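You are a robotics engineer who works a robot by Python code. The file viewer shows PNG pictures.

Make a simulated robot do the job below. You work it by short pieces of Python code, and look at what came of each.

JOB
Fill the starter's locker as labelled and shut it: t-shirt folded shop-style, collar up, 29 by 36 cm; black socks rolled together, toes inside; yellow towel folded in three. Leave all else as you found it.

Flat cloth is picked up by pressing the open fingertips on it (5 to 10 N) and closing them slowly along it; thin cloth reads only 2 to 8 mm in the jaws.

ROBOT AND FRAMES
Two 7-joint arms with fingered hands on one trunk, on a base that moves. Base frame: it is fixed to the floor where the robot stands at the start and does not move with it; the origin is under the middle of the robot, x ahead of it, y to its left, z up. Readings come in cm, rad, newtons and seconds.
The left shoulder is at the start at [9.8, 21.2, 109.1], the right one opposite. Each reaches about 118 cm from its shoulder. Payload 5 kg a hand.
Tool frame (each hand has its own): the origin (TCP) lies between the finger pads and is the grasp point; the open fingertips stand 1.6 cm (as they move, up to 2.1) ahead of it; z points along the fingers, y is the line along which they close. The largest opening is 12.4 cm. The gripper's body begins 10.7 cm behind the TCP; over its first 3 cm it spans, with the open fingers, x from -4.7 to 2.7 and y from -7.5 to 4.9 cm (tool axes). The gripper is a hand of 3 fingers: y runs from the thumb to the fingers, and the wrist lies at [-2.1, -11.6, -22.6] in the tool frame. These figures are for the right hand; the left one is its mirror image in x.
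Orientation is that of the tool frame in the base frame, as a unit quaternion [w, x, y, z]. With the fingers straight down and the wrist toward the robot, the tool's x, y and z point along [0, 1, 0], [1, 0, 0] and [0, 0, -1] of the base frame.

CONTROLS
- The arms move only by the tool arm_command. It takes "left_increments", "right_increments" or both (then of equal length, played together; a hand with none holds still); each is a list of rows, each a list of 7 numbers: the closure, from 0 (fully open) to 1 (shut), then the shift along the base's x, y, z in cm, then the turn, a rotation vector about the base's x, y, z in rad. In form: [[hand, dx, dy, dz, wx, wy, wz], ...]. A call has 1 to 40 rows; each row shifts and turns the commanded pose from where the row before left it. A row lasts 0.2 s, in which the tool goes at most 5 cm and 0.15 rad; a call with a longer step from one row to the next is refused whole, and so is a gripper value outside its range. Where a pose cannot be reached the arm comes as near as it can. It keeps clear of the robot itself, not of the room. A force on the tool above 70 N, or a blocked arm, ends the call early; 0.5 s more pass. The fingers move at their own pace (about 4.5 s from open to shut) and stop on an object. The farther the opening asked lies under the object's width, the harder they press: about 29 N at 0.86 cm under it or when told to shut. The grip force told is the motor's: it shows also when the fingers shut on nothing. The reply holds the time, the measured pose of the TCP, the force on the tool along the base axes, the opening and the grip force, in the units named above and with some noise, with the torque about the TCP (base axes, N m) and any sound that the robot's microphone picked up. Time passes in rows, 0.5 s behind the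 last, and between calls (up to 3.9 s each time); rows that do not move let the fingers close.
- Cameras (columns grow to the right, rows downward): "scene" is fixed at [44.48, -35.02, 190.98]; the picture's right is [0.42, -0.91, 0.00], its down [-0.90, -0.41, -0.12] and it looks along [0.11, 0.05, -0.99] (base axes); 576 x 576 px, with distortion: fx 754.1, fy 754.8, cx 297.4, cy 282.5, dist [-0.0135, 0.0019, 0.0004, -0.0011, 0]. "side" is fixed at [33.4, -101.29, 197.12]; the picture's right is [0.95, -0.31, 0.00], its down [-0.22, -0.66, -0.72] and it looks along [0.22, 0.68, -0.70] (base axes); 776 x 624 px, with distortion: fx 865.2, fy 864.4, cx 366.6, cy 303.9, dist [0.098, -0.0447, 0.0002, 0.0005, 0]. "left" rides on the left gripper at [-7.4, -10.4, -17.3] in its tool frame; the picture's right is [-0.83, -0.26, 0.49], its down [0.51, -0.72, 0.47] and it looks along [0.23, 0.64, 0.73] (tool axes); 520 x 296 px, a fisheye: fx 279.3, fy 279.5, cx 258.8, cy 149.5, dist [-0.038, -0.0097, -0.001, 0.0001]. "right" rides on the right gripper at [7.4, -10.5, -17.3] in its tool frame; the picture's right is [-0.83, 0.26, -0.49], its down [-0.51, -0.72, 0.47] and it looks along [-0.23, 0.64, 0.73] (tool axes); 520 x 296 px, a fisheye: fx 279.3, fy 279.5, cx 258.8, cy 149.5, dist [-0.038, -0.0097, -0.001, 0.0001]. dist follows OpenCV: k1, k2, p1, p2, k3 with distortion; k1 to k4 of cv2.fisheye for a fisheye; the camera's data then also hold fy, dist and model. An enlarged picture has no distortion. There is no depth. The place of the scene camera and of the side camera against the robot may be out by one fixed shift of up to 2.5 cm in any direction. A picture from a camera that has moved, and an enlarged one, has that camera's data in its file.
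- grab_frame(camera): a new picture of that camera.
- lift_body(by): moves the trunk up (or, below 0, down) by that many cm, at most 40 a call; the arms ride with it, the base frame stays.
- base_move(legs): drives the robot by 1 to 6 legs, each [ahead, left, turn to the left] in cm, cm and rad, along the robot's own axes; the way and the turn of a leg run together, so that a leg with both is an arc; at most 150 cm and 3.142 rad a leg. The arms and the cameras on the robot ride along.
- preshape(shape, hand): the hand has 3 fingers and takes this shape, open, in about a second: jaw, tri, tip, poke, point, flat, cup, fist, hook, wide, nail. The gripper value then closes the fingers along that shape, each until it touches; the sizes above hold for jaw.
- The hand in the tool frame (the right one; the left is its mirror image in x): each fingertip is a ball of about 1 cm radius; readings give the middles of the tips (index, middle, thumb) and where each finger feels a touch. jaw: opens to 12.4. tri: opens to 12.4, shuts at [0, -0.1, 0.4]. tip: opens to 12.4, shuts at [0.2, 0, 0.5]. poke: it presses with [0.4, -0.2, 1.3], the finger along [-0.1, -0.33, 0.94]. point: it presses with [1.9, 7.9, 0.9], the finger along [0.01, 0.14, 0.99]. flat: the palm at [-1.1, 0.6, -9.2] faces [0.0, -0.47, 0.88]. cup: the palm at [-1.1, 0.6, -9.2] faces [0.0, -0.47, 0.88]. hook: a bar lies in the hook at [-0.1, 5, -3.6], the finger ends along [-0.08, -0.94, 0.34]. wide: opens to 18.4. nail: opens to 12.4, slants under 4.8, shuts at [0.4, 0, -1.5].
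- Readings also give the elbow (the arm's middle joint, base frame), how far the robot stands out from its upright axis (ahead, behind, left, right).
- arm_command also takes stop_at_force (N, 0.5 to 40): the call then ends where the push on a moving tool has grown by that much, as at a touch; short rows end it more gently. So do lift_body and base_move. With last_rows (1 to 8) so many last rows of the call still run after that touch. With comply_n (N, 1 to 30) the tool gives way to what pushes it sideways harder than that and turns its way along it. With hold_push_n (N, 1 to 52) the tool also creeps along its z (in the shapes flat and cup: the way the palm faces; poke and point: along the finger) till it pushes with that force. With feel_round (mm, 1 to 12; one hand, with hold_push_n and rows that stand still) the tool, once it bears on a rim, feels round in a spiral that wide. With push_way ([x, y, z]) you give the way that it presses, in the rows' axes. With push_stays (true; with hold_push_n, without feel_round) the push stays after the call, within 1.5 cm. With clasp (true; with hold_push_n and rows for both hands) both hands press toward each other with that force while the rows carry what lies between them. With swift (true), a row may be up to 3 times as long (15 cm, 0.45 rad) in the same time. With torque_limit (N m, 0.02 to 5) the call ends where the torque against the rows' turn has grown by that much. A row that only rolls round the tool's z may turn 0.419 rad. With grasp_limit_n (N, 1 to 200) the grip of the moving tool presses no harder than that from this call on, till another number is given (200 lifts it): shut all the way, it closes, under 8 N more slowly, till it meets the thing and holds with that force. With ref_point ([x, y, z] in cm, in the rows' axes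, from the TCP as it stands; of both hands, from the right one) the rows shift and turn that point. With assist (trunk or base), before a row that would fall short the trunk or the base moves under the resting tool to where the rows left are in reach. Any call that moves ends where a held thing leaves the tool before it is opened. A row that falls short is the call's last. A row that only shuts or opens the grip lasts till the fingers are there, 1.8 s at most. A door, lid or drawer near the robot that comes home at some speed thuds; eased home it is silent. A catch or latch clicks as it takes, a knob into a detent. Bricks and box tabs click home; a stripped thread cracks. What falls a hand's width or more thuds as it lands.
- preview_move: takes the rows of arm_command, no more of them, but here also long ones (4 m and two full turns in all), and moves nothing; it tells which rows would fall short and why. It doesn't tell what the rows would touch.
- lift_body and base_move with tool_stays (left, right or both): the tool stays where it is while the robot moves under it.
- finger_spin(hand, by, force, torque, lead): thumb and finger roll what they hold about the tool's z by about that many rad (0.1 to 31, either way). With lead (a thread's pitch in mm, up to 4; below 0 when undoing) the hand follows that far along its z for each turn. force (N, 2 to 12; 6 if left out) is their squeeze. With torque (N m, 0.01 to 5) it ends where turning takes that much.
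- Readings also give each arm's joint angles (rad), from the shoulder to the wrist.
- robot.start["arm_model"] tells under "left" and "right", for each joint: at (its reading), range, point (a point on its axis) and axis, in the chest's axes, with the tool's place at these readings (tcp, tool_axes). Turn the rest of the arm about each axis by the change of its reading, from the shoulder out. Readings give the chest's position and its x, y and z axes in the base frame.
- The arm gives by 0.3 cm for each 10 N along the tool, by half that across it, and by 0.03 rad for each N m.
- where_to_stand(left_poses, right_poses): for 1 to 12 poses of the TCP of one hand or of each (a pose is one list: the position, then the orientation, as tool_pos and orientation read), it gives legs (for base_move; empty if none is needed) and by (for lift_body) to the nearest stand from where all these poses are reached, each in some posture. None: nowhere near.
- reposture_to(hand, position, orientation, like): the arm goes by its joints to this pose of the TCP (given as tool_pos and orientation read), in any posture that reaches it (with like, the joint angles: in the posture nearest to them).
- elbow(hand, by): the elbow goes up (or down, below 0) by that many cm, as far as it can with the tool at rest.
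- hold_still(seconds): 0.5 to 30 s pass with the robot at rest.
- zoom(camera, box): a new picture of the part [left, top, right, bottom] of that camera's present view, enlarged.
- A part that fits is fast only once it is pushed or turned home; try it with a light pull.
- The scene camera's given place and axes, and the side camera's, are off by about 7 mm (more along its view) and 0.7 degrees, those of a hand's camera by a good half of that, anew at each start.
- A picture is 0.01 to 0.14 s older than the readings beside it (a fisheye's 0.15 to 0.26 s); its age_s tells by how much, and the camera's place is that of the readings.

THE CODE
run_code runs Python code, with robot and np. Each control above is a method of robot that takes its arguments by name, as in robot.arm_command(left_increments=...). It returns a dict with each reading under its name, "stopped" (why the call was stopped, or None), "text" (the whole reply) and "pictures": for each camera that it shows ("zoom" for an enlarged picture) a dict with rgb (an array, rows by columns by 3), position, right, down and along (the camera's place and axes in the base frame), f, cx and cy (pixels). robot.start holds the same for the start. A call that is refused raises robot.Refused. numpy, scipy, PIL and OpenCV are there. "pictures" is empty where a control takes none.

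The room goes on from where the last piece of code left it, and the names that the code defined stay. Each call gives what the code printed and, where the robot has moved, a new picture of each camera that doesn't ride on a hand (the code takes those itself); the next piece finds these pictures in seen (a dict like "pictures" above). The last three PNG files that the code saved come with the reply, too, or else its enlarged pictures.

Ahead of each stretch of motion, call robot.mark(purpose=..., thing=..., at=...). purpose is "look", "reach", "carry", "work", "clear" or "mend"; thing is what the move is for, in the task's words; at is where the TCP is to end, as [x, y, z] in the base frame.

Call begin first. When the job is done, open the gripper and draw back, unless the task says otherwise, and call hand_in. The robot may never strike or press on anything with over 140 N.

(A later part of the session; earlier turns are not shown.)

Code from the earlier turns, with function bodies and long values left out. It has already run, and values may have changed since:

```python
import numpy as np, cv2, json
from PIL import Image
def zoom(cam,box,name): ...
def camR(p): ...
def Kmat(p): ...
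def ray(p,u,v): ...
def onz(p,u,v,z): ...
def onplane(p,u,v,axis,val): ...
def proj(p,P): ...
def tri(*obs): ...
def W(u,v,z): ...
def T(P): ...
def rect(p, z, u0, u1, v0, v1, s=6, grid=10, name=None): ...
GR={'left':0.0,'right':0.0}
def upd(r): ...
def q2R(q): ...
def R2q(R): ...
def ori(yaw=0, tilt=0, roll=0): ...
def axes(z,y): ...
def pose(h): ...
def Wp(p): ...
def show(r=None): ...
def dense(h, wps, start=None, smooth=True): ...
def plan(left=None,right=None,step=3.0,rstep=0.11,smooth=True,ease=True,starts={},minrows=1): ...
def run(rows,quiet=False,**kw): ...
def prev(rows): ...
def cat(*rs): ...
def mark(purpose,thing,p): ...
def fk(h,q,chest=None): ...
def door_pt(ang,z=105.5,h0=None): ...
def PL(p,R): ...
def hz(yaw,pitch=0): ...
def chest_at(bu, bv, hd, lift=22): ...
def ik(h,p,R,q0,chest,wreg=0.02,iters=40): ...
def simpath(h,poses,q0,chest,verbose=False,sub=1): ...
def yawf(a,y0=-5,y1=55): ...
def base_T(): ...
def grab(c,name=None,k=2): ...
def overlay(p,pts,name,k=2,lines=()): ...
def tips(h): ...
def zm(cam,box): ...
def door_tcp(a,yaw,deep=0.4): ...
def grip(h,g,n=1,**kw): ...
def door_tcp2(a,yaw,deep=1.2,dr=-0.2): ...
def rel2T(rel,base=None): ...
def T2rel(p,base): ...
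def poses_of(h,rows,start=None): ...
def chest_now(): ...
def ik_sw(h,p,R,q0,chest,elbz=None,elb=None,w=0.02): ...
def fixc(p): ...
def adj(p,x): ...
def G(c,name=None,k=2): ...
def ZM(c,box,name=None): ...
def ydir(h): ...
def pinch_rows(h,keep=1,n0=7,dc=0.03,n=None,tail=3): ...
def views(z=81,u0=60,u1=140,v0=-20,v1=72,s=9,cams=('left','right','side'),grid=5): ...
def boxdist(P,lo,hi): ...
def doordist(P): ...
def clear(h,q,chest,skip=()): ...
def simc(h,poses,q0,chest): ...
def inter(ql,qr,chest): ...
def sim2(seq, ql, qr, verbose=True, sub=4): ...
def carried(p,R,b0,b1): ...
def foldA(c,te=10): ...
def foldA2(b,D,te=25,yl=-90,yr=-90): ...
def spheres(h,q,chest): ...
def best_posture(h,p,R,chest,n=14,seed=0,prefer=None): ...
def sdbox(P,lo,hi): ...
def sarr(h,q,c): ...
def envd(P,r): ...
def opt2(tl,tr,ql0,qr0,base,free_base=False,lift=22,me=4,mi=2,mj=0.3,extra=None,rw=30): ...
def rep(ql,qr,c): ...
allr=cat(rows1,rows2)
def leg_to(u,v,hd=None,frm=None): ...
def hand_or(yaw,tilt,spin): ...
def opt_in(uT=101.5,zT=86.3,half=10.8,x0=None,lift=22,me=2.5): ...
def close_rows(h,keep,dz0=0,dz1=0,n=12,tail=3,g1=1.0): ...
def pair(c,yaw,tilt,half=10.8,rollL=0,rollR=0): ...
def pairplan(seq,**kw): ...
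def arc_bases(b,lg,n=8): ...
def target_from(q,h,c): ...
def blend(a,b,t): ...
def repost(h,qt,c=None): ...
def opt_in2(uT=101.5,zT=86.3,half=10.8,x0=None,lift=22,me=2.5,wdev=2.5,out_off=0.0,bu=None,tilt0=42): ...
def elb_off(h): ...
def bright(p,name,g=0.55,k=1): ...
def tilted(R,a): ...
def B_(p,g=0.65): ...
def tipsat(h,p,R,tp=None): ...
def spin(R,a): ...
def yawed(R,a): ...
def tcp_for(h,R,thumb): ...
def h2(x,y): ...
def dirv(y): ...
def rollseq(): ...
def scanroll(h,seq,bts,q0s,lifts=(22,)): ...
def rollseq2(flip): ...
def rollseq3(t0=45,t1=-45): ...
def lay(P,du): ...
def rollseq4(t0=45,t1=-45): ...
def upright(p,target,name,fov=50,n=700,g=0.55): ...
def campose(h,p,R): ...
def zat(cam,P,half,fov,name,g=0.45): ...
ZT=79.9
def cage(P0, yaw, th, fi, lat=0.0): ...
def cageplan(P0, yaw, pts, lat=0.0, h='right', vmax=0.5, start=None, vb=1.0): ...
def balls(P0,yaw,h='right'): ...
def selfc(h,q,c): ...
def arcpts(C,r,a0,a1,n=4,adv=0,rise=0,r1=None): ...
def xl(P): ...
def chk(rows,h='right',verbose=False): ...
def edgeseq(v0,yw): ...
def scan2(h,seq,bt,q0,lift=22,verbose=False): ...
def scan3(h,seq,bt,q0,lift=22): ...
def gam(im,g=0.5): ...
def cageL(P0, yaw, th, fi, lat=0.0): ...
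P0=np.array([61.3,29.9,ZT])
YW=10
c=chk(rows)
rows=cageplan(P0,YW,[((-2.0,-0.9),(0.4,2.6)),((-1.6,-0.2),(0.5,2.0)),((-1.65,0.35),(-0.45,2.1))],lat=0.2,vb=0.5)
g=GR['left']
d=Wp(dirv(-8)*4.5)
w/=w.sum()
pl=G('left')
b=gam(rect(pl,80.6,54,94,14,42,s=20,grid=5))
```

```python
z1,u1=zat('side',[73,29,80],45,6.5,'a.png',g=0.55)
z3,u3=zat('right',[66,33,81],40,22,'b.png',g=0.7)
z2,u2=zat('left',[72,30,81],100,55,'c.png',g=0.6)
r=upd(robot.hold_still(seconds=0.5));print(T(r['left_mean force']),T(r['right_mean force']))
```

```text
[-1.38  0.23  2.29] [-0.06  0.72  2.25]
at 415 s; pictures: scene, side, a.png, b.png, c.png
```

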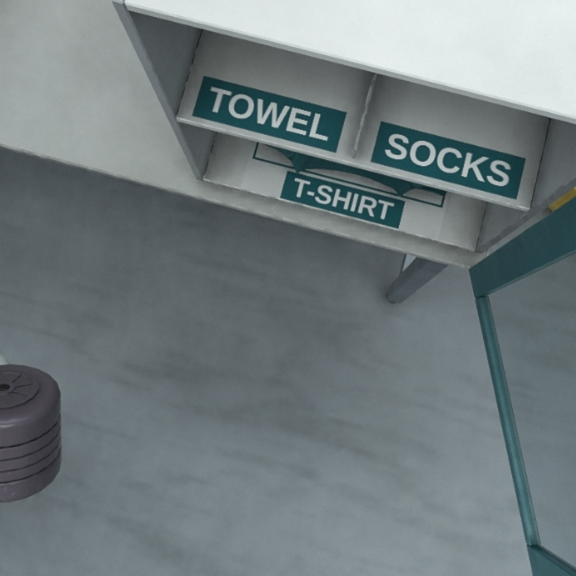

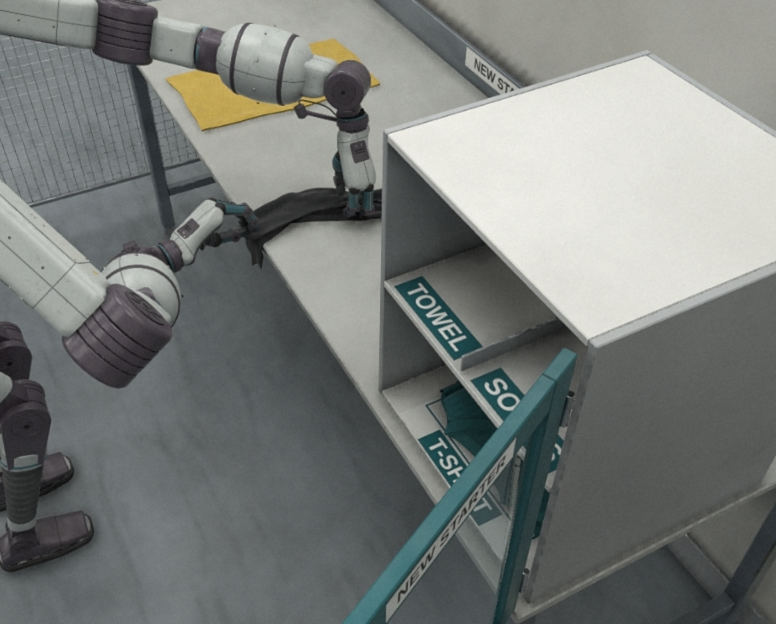

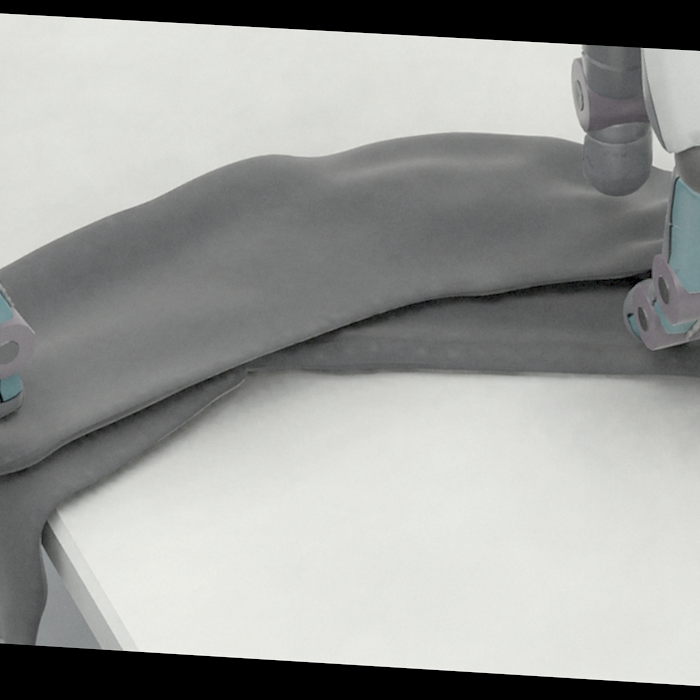

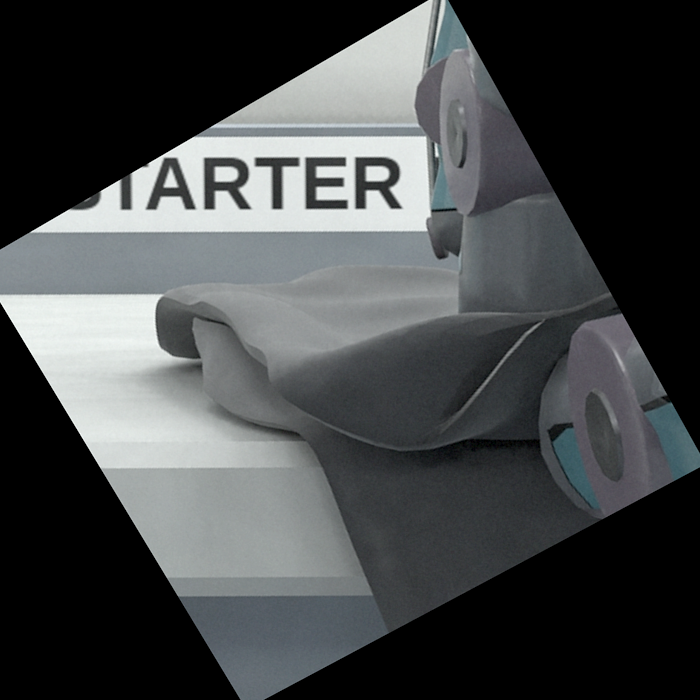

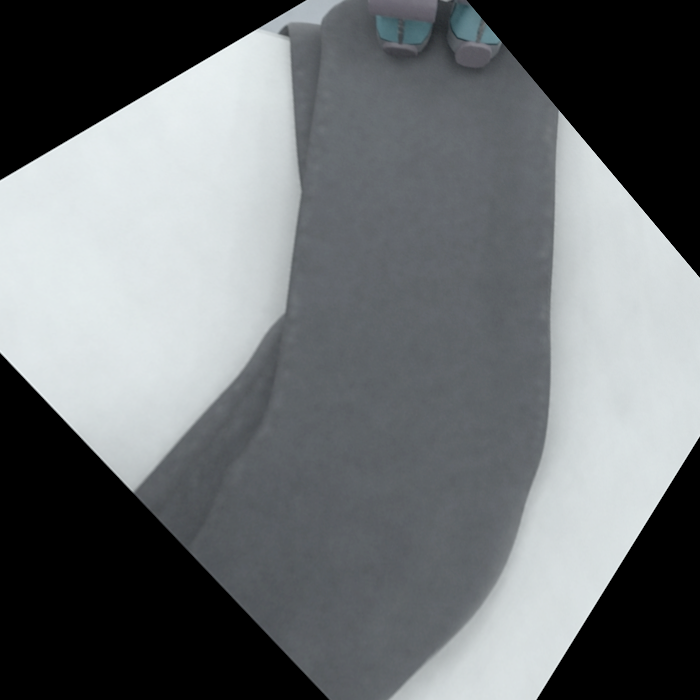

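```python
z1,u1=zat('side',[82,24,80],32,4.8,'a.png',g=0.55)
z2,u2=zat('left',[84,24,81],80,42,'c.png',g=0.55)
z3,u3=zat('right',[61,27,77],70,40,'b.png',g=0.6)
```

```text
at 415 s; pictures: a.png, c.png, b.png
```

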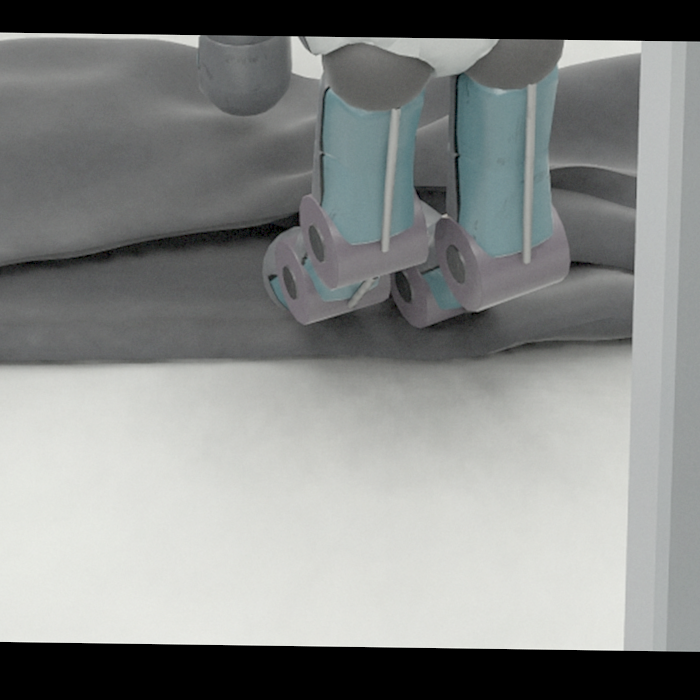

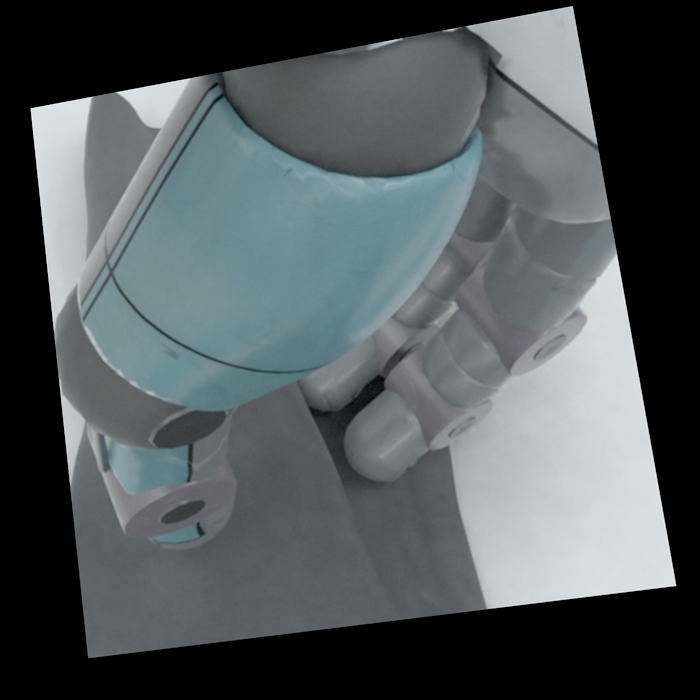

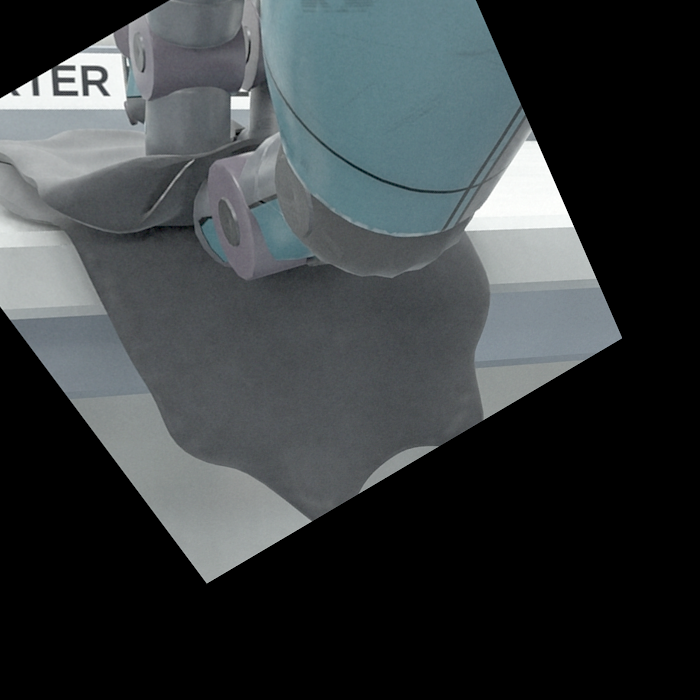

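```python
p,R=pose('right')
rows=plan(right=[(p+[0.3,0,1.8],R,1)],step=0.7)
mark('mend','black socks',p+[0.3,0,1.8])
r=run(rows)
z1,u1=zat('side',[70,27,80],66,10,'a.png')
z3,u3=zat('right',[61,29,79],80,45,'b.png',g=0.6)
```

```text
t 416.7 stopped: None | base [-7.6, 42.33, 0.175] trunk [-49.8, 6.5]
 left: p [82.07 26.99 82.81] y [ 0.   -0.93 -0.36] z [-0.    0.36 -0.93] F [-1.2  0.2  3. ] w 3.23 gf 0.1 elb [ 50.  56. 115.] q [ 1.55 -0.09 -1.33  0.65  1.36 -1.26 -0.88]
 right: p [60.28 29.7  83.12] y [0.56 0.09 0.83] z [ 0.81  0.14 -0.56] F [-0.4  0.6  2.2] w 0.7 gf 10.3 elb [ 26. -14. 107.] q [ 1.08  0.93 -1.73  2.04 -1.1  -1.25  2.05]
at 417 s; pictures: scene, side, a.png, b.png
```

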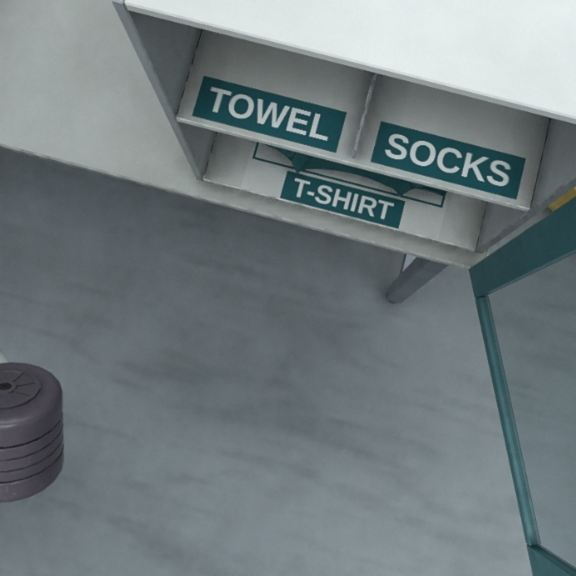

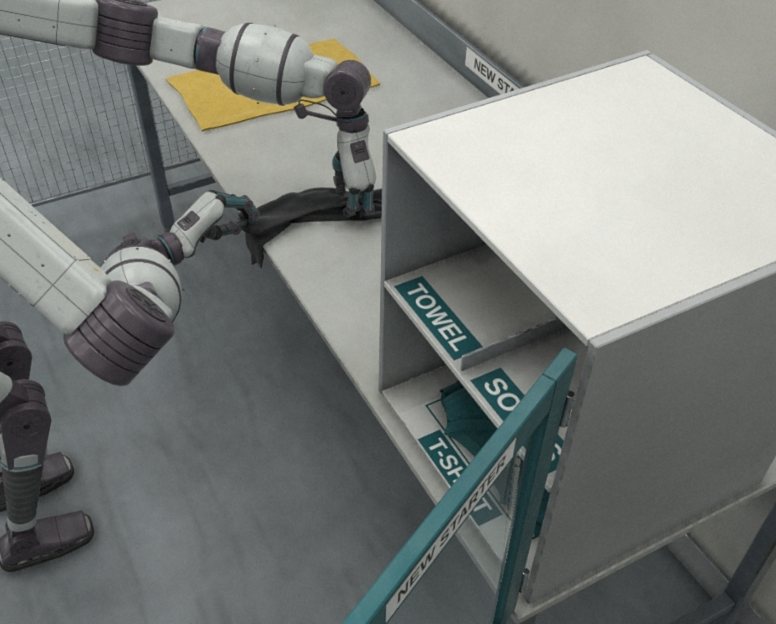

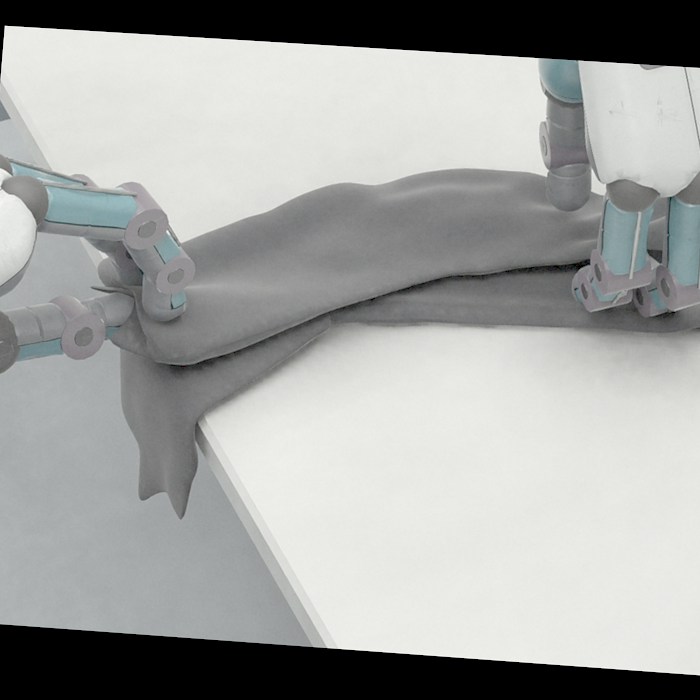

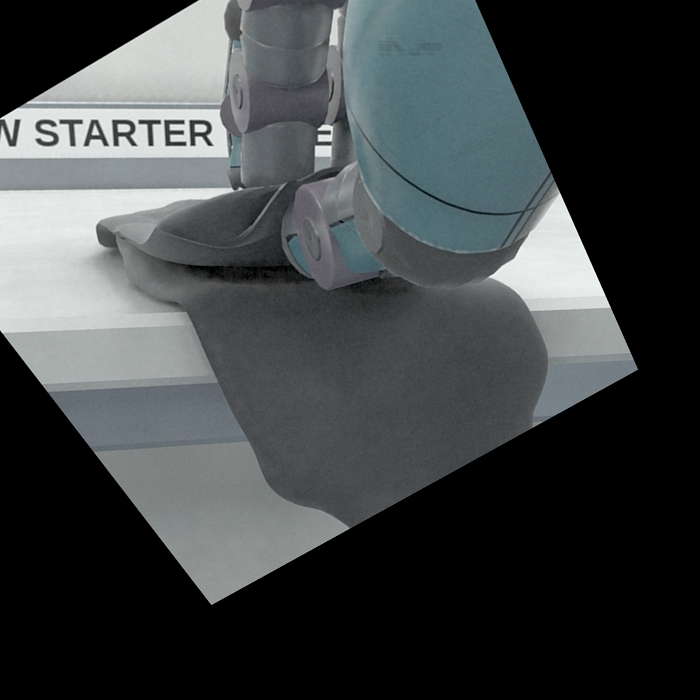

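```python
p,R=pose('left')
for yw,tl,d in((-90,-21,dirv(-12)*4.2),(-84,-16,dirv(-12)*4.2)):
    q=cageL([82.4+d[0],24.84+d[1]],yw,(-5.3*np.cos(np.radians(tl)),1.5-5.3*np.sin(np.radians(tl))),(0,1.5))
    rows=plan(left=[(q[0],q[1],GR['left'])],step=0.8);print(q[0]-p);chk(rows,verbose=True)
    print(robot.preview_move(**rows)['text'][:400])
```

```text
[ 4.03 -0.7  -0.07]
7 rows {'err': 2.9, 'inter': 18.4, 'env': 99, 'margin': 0.02, 'selfc': -0.2}
   left [84.48 24.88 83.08] q [ 1.64 -0.38 -1.4   0.05  1.56 -1.22 -1.24] elb [ 47.  43. 120.] wr [ 86.6  27.9 108.3] m0.02 j4 {}
   right [60.28 29.7  83.12] q [ 1.08  0.93 -1.73  2.04 -1.11 -1.25  2.05] elb [ 26. -14. 107.] wr [35.8 23.4 86.2] m0.48 j4 {}
   inter (18.4, 'fore', 'hand')
left hand would fall short: row 6, 7 (row 6: the arm is stretched; short by 0.8 cm and 0.0 rad; the last pose is in reach with the trunk moved by -5.0 cm; with assist the robot looks for a place from which the rows are in reach)
left fingertips at the last pose, as now bent (base frame): [[79.7, 38.5, 81.2], [82.2, 38.9, 81.2], [79.9, 43.4, 83.3]]
[ 3.78 -0.64 -0.28]
7 rows {'err': 0, 'inter': 19.5, 'env': 99, 'margin': 0.21, 'selfc': 0.8}
   left [85.85 26.35 82.54] q [ 1.59 -0.19 -1.33  0.36  1.49 -1.17 -1.  ] elb [ 49.  51. 117.] wr [ 87.4  31.5 107.4] m0.21 j2 {}
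   right [60.28 29.7  83.12] q [ 1.08  0.93 -1.73  2.04 -1.11 -1.25  2.05] elb [ 26. -14. 107.] wr [35.8 23.4 86.2] m0.48 j4 {}
   inter (20.2, 'fore', 'hand')
every row is in reach
left fingertips at the last pose, as now bent (base frame): [[79.7, 38.4, 81.2], [82.2, 39.0, 81.2], [79.3, 43.4, 82.8]]
at 417 s; pictures: scene, side
```

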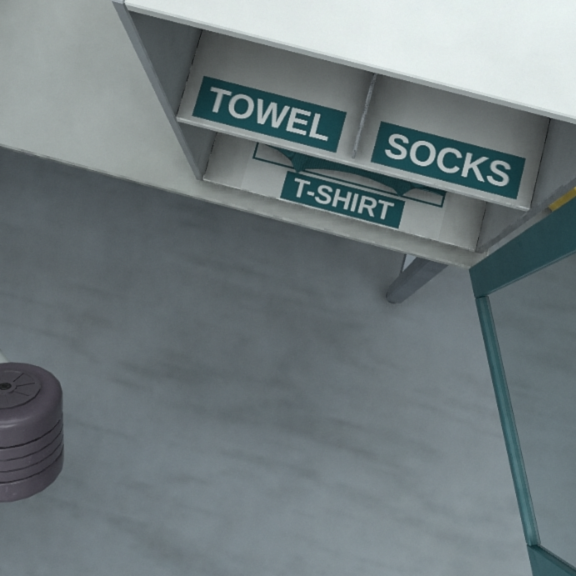

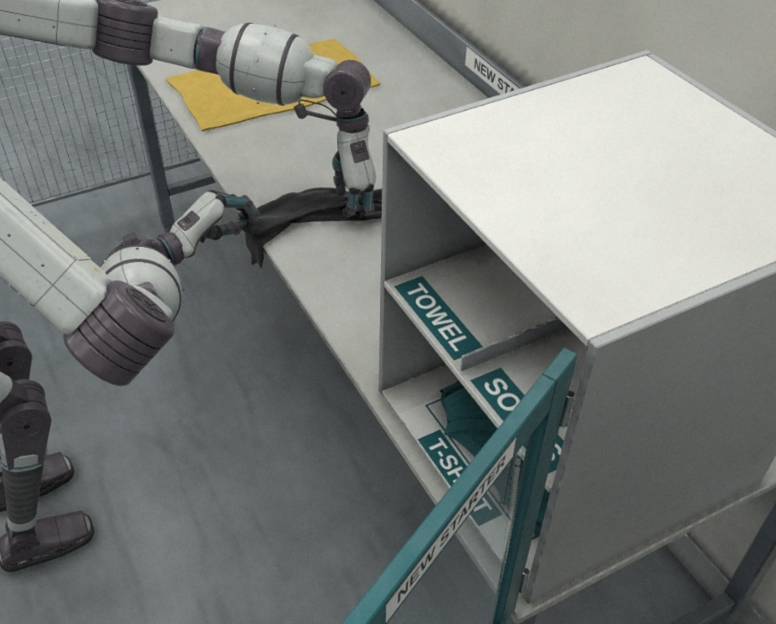

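```python
mark('mend','black socks',q[0])
r=run(rows,hold_push_n=3,push_way=[0,0,-1])
print(tips('left'))
z1,u1=zat('side',[70,27,80],66,10,'a.png')
z3,u3=zat('right',[61,29,79],80,45,'b.png',g=0.6)
pl=G('left');b=gam(rect(pl,80.6,54,98,14,42,s=18,grid=5));Image.fromarray(b).save('c.png')
```

```text
t 418.6 stopped: None | base [-7.6, 42.33, 0.175] trunk [-49.8, 6.5]
 left: p [85.84 26.28 82.67] y [ 0.1  -0.96 -0.28] z [-0.03  0.27 -0.96] F [-1.3 -0.2  2.4] w 3.23 gf 0.1 elb [ 49.  51. 117.] q [ 1.58 -0.2  -1.24  0.35  1.41 -1.18 -1.01]
 right: p [60.24 29.71 83.16] y [0.56 0.09 0.83] z [ 0.81  0.14 -0.56] F [-0.4  1.1  1.9] w 0.7 gf 10.8 elb [ 26. -14. 107.] q [ 1.08  0.93 -1.73  2.04 -1.1  -1.25  2.05]
[[85.2  23.81 81.44]
 [87.65 24.12 81.44]
 [85.69 28.97 83.09]]
at 419 s; pictures: scene, side, a.png, b.png, c.png
```

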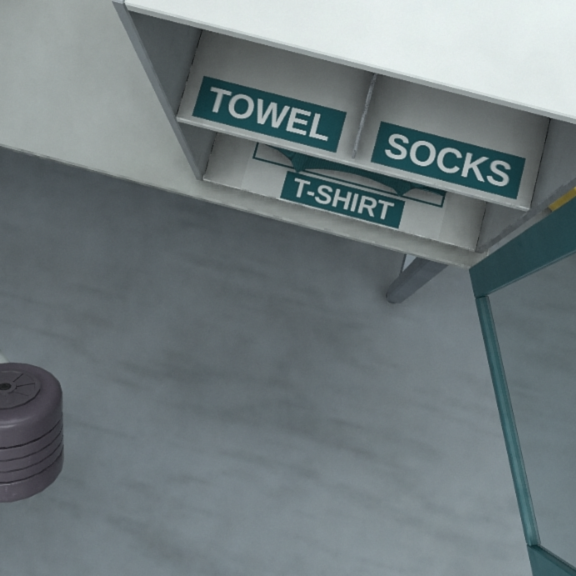

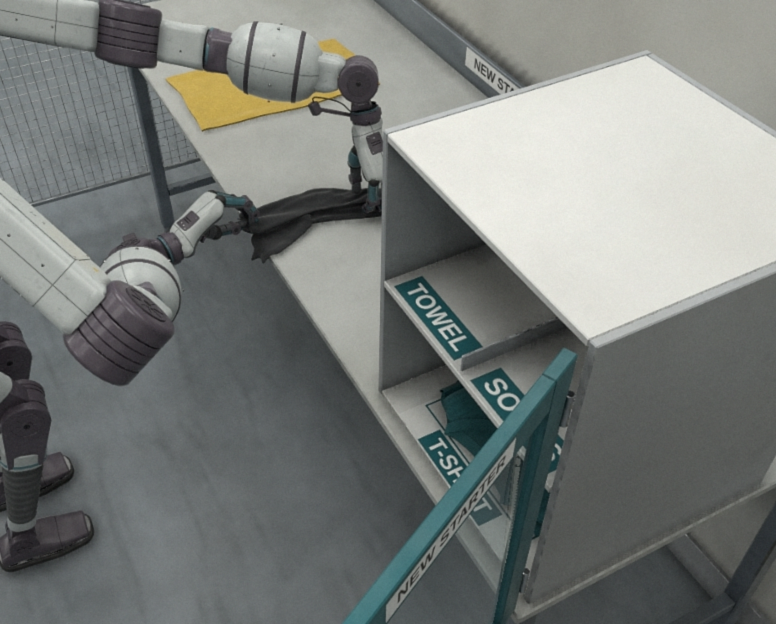

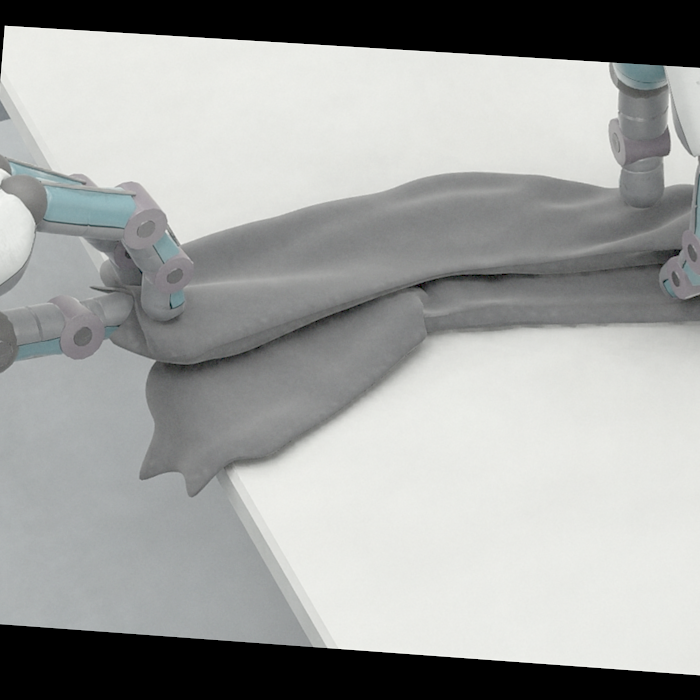

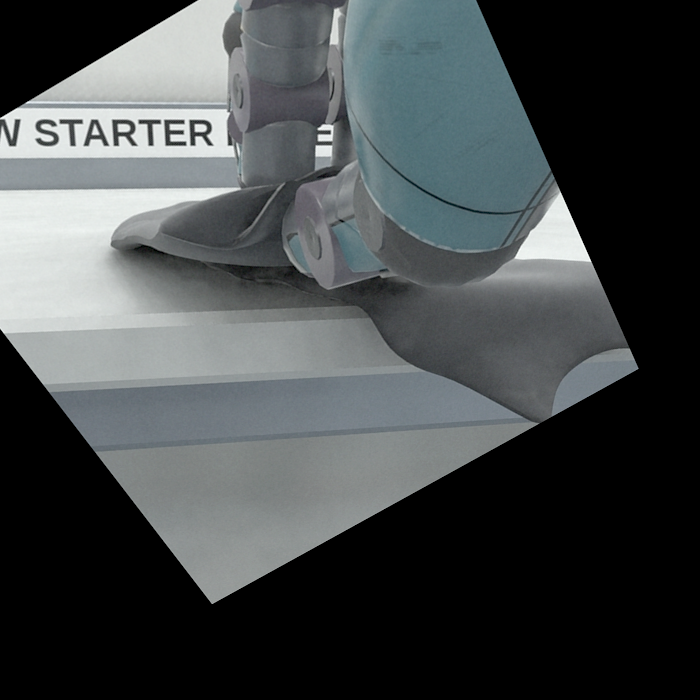

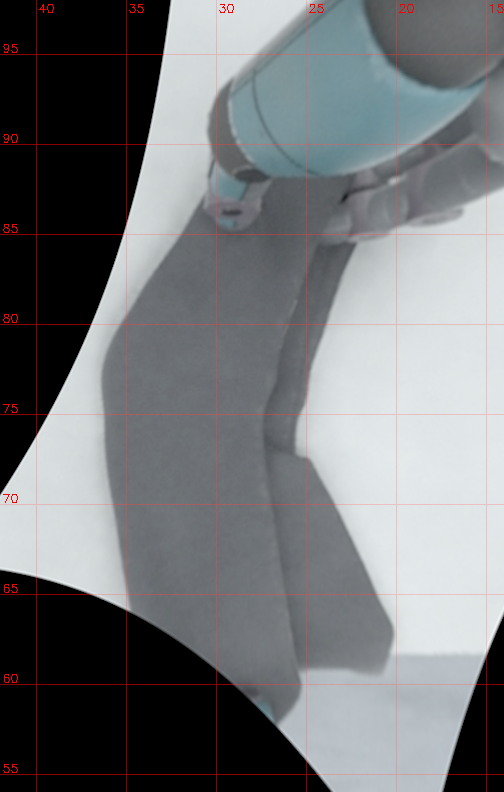

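```python
z1,u1=zat('side',[61,25,79],30,4.6,'a.png',g=0.55)
z3,u3=zat('right',[60,25,79.5],60,35,'b.png',g=0.6)
zs,_=zat('side',[72,28,80],75,9.5,'c.png')
a=gam(rect(zs,80.4,54,94,14,42,s=20,grid=5));pl=G('left');b=gam(rect(pl,80.4,54,94,14,42,s=20,grid=5))
Image.fromarray(np.hstack([a,b])).save('c.png')
```

```text
at 419 s; pictures: a.png, b.png, c.png
```

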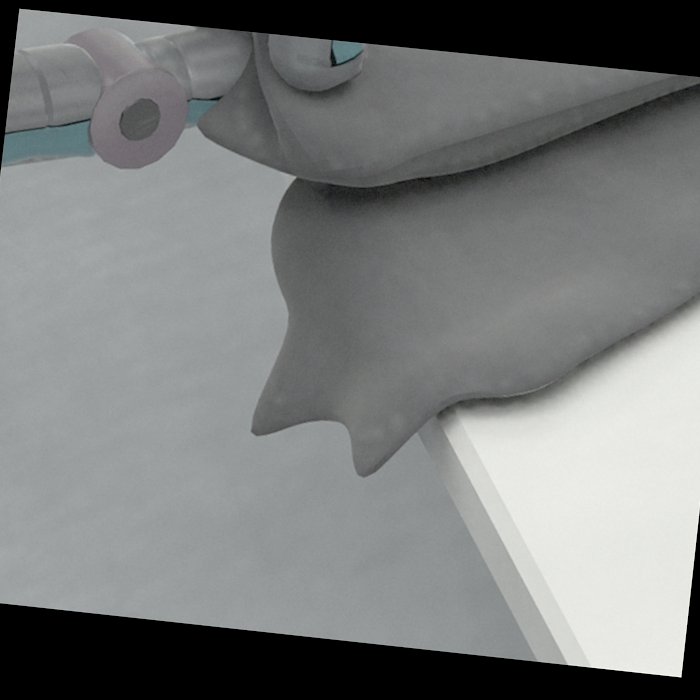

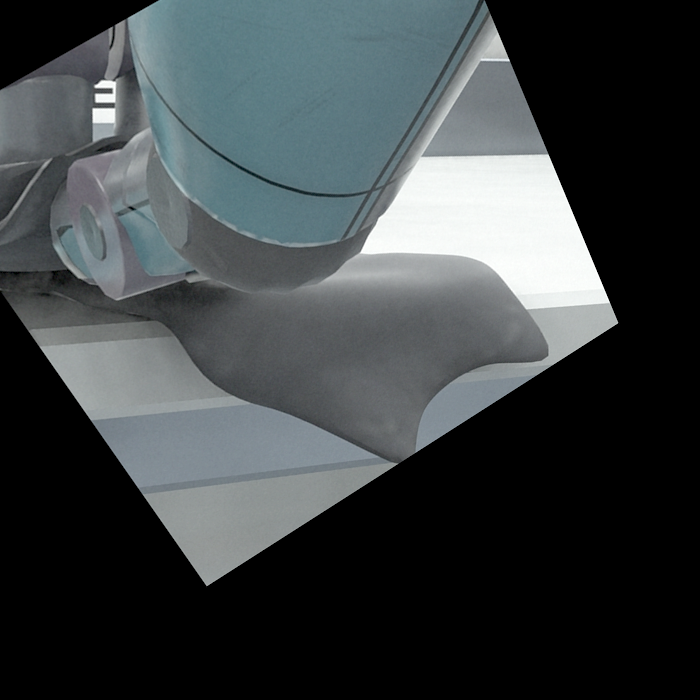

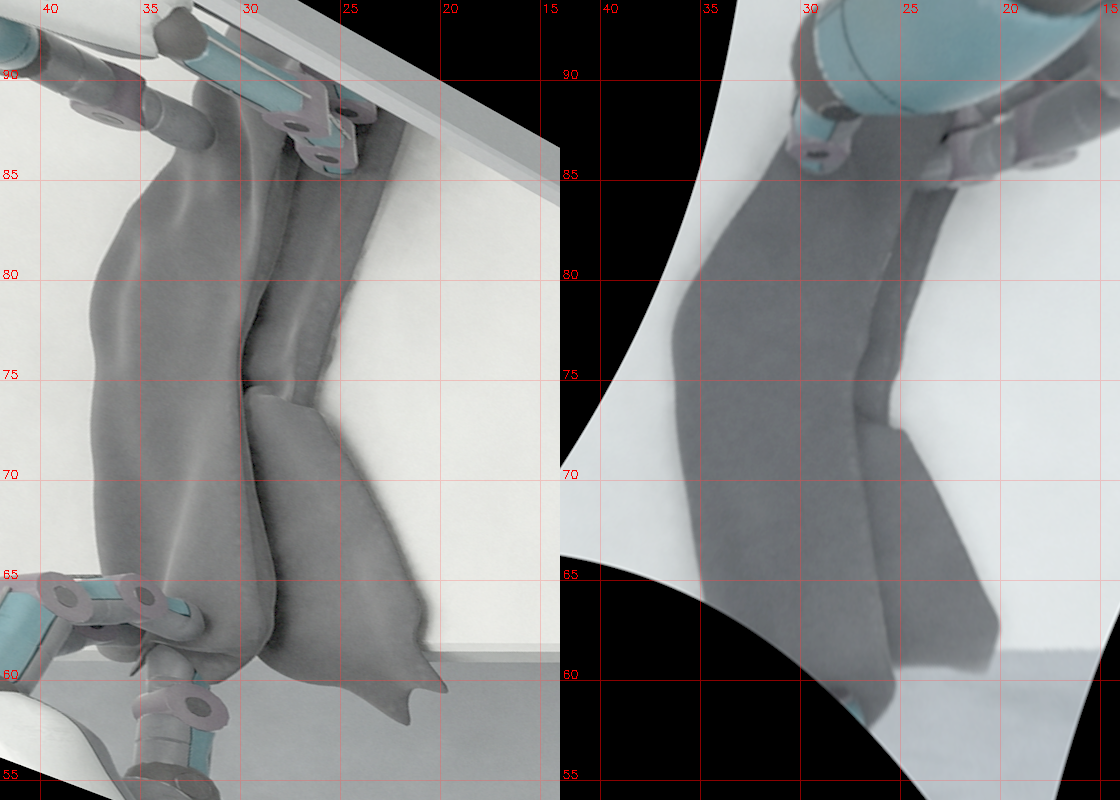

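```python
for nm,a,b in(('B-mid',(255,432),(405,460)),('B-right',(365,474),(546,355))):
    X,e=tri((u1,*a),(u3,*b));print(nm,T(X).round(2),e)
P0=np.array([61.3,25.2,ZT]);YW=22
S0=((-1.9,1.7),(-0.5,3.4));q0=cage(P0,YW,*S0,0.2);q0=(q0[0],q0[1],1)
r1=plan(right=[q0],step=1.2)
r2=cageplan(P0,YW,[S0,((-3.4,1.1),(-0.3,2.7)),((-5.0,-1.0),(0.1,2.7)),((-4.3,-3.5),(0.4,2.9))],lat=0.2,start=q0[:2])
rows=cat(r1,r2);c=chk(rows,verbose=True)
assert c['selfc']>0 and c['err']<0.3
mark('mend','black socks',q0[0])
r=run(rows)
print(balls(P0,YW))
z1,u1=zat('side',[68,26,80],62,9.5,'a.png')
z3,u3=zat('right',[60,25,79.5],70,40,'b.png',g=0.6)
pl=G('left');b=gam(rect(pl,80.4,54,94,14,42,s=20,grid=5));Image.fromarray(b).save('c.png')
```

```text
B-mid [58.67 24.46 77.58] [0.19, 0.19]
B-right [59.74 20.58 79.26] [0.24, 0.24]
20 rows {'err': 0, 'inter': 19.4, 'env': 99, 'margin': 0.2, 'selfc': 0.9}
   left [85.83 26.29 82.67] q [ 1.6  -0.2  -1.35  0.36  1.51 -1.16 -1.  ] elb [ 49.  51. 117.] wr [ 87.5  31.4 107.5] m0.21 j2 {}
   right [59.18 24.34 79.85] q [ 1.08  1.07 -1.75  1.95 -1.35 -0.98  2.34] elb [ 22. -18. 111.] wr [36.8 13.  83.9] m0.56 j4 {}
   inter (25.6, 'cam', 'hand')
t 423.2 stopped: None | base [-7.6, 42.33, 0.175] trunk [-49.8, 6.5]
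 left: p [85.89 26.29 82.59] y [ 0.1  -0.96 -0.28] z [-0.03  0.27 -0.96] F [-0.3 -0.6  3.5] w 3.25 gf 0.1 elb [ 49.  51. 117.] q [ 1.58 -0.21 -1.24  0.34  1.41 -1.18 -1.02]
 right: p [59.15 24.27 79.82] y [0.55 0.23 0.81] z [ 0.75  0.3  -0.59] F [-0.6  0.8  2.2] w 5.46 gf 0.1 elb [ 22. -18. 112.] q [ 1.1   1.07 -1.77  1.95 -1.35 -0.99  2.35]
[[ 0.34 -0.82  2.77]
 [ 0.36  1.63  2.73]
 [-4.29  0.05 -3.45]]
at 423 s; pictures: scene, side, a.png, b.png, c.png
```

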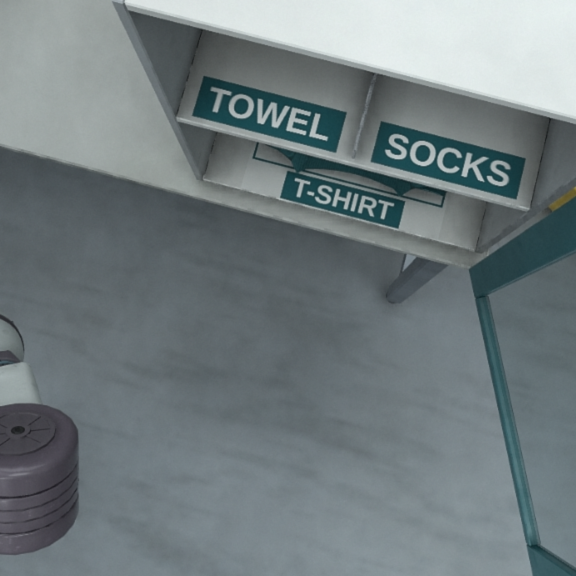

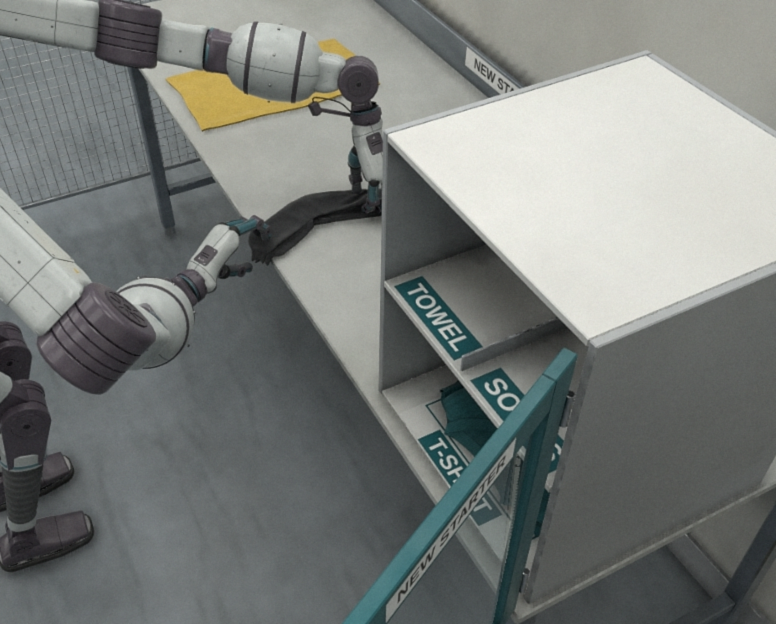

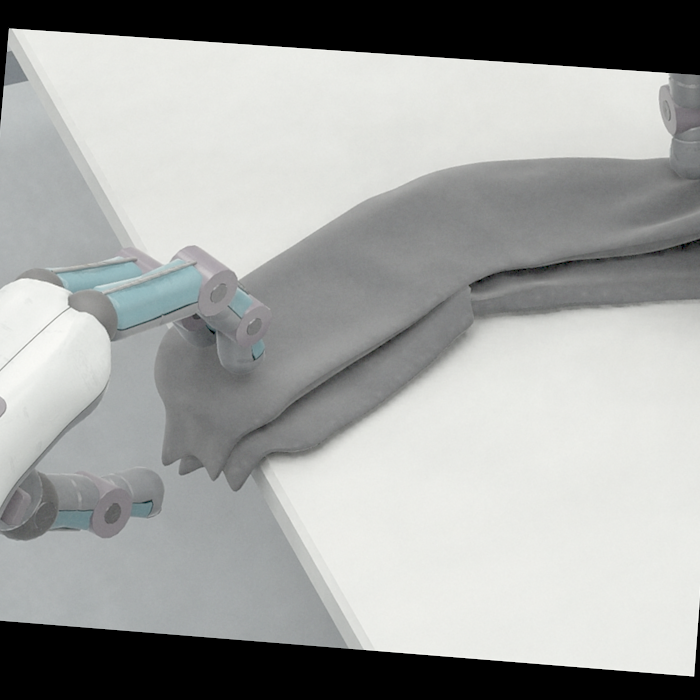

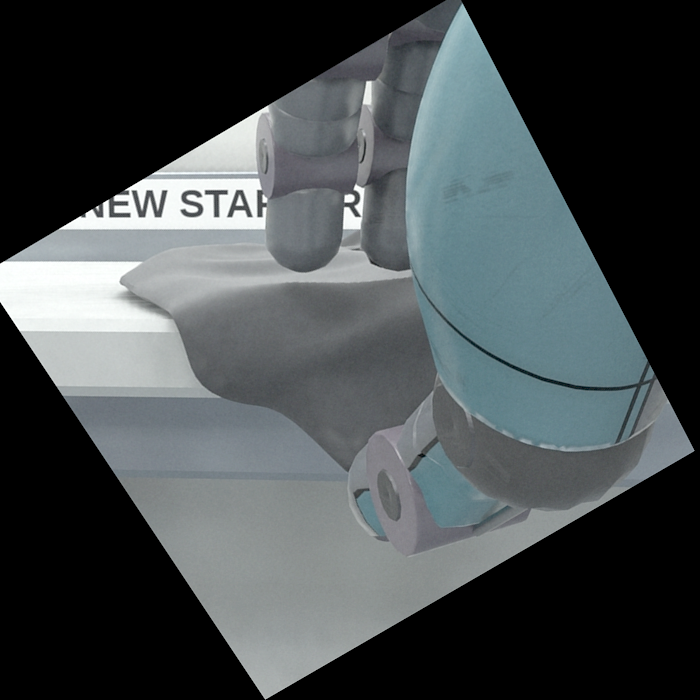

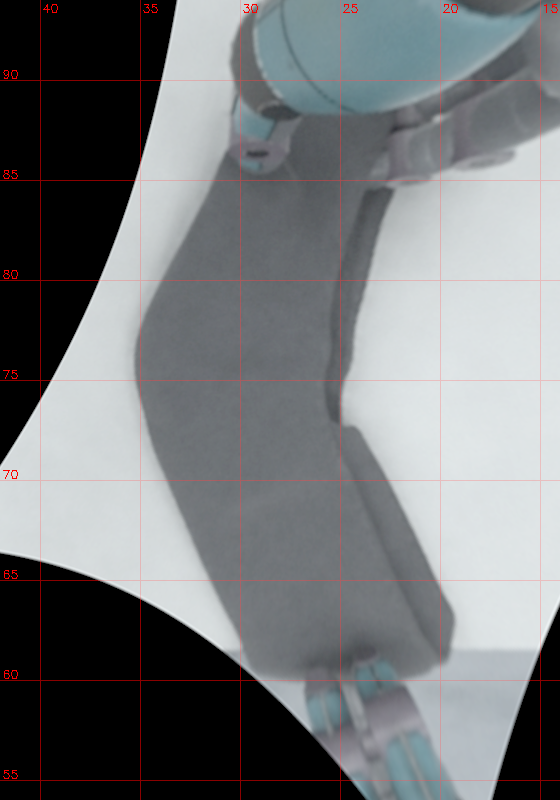

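```python
def both(a,b):
    n=max(len(next(iter(a.values()))),len(next(iter(b.values()))));o={}
    for d in(a,b):
        for h,r in d.items(): o[h]=r+[[r[-1][0],0,0,0,0,0,0]]*(n-len(r))
    return o
def held(P0,yaw,c,t,lat=0.2):
    # pose with the clamp's contact point at c=(x,z) and tilt t
    y=np.array([np.cos(np.radians(t)),np.sin(np.radians(t))]);c=np.array(c,float)
    p,R,_=cage(P0,yaw,c-1.1*y,c+1.1*y,lat);return p,R,1
rc=cageplan(P0,YW,[((-4.3,-3.5),(0.4,2.9)),((-2.4,-3.9),(1.5,2.9)),((-1.7,-2.0),(1.3,2.7)),((-1.6,-0.4),(0.7,2.1)),((-1.7,0.4),(-0.35,2.25))],lat=0.2,vb=0.8)
rc['right_increments']+=[[1,0,0,0,0,0,0]]*3
rl=plan(left=[([85,29,87.5],ori(-84,-5),0.8),([76,47,90],ori(-85,35),0.9)],step=2.5)
rows=both(rc,rl);c=chk(rows)
st=poses_of('right',rc)[-1]
fl=[held(P0,YW,c_,t) for c_,t in(((-0.3,3.2),25),((1.5,4.2),-10),((3.5,3.8),-38),((4.7,3.0),-57))]
rf=plan(right=fl,starts={'right':(st[0],st[1],1)},step=1.5,rstep=0.13)
allr=cat(rows,both(rf,{'left_increments':[[0.9,0,0,0,0,0,0]]}));chk(allr,verbose=True)
for k in range(0,len(allr['right_increments']),40):
    pass
print(len(rows['right_increments']),len(rf['right_increments']))
```

```text
19 rows {'err': 0, 'inter': 26.3, 'env': 99, 'margin': 0.27, 'selfc': 1.1}
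Traceback (most recent call last):
  File "code195", line 16, in <module>
    rf=plan(right=fl,starts={'right':(st[0],st[1],1)},step=1.5,rstep=0.13)
  File "code8", line 38, in plan
    H={h:dense(h,w,starts.get(h)) for h,w in(('left',left),('right',right)) if w}
         ~~~~~^^^^^^^^^^^^^^^^^^^
  File "code8", line 32, in dense
    p0,R0_=start if start else pose(h)
    ^^^^^^
ValueError: too many values to unpack (expected 2)
at 423 s; pictures: none, as the robot has not moved
```

```python
g0=GR['right'];GR['right']=1
rf=plan(right=fl,starts={'right':(st[0],st[1])},step=1.5,rstep=0.13);GR['right']=g0
allr=cat(rows,both(rf,{'left_increments':[[0.9,0,0,0,0,0,0]]}));chk(allr,verbose=True)
print(len(rows['right_increments']),len(rf['right_increments']))
print(robot.preview_move(**{h:r[:40] for h,r in allr.items()})['text'][:300])
```

```text
36 rows {'err': 0, 'inter': 9.1, 'env': 4.0, 'margin': 0.27, 'selfc': 1.1}
   left [76. 47. 90.] q [ 1.08  0.54 -0.76  1.32  2.01 -1.07 -1.32] elb [ 35.  87. 102.] wr [ 76.2  69.5 101.8] m0.85 j5 {}
   right [65.98 27.09 83.13] q [ 1.78  0.47 -1.93  1.27  1.72 -1.45  0.39] elb [ 49.   3. 124.] wr [ 78.5  29.8 105.1] m0.56 j6 {'table': (4.0, 'hand')}
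   inter (9.1, 'hand', 'cam')
19 17
every row is in reach
left fingertips at the last pose, as now bent (base frame): [[66.4, 56.9, 91.0], [68.8, 57.5, 91.0], [66.2, 61.5, 88.2]]
right fingertips at the last pose, as now bent (base frame): [[61.2, 39.8, 79.6], [62.5, 37.7, 79.6], [58.2, 36.9, 86.2]]
at 423 s; pictures: scene, side
```

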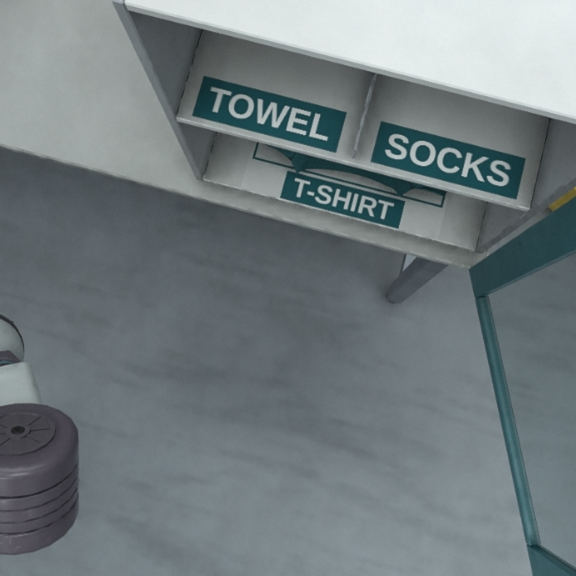

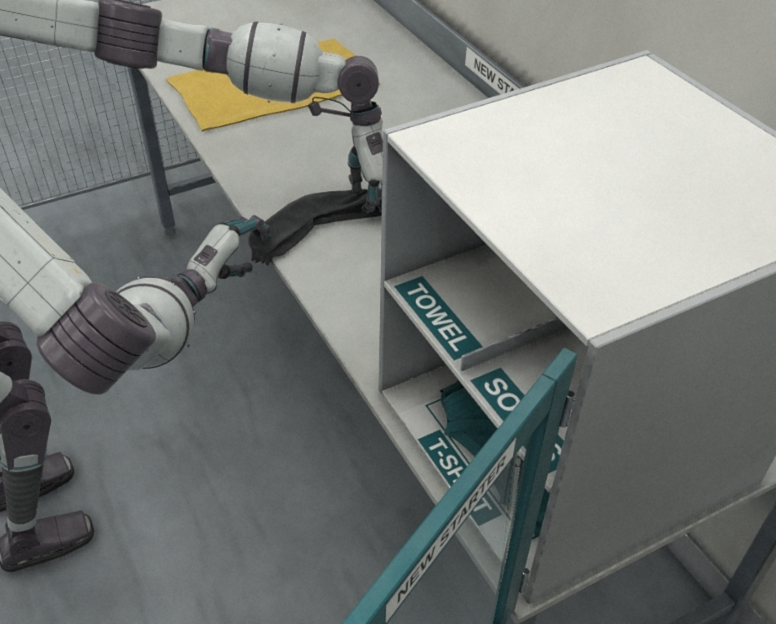

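```python
rl=plan(left=[([85.3,28,87.5],ori(-84,-8),0.8),([75,49,89.5],ori(-85,38),0.9)],step=2.2)
rows=both(rc,rl)
mark('work','black socks',st[0])
r=run(rows,grasp_limit_n=12)
print(balls(P0,YW))
z1,u1=zat('side',[62,25,80],34,5.2,'a.png',g=0.55)
z3,u3=zat('right',[60,25,80],60,35,'b.png',g=0.6)
z2,u2=zat('left',[72,27,81],110,60,'c.png',g=0.6)
```

```text
t 427.8 stopped: None | base [-7.6, 42.33, 0.175] trunk [-49.8, 6.5]
 left: p [74.98 48.98 89.43] y [ 0.07 -0.79  0.61] z [ 0.06 -0.61 -0.79] F [-0.1 -0.4 -0.5] w 1.3 gf 0.0 elb [ 34.  89. 102.] q [ 1.05  0.59 -0.77  1.33  2.11 -1.06 -1.4 ]
 right: p [60.11 24.72 81.42] y [0.55 0.22 0.81] z [ 0.75  0.3  -0.59] F [-0.7  0.7  2.3] w 0.39 gf 11.5 elb [ 22. -19. 112.] q [ 1.1   1.07 -1.74  1.97 -1.32 -0.96  2.33]
[[-0.34 -0.79  2.04]
 [-0.39  1.59  2.16]
 [-1.72  0.04  0.31]]
at 428 s; pictures: scene, side, a.png, b.png, c.png
```

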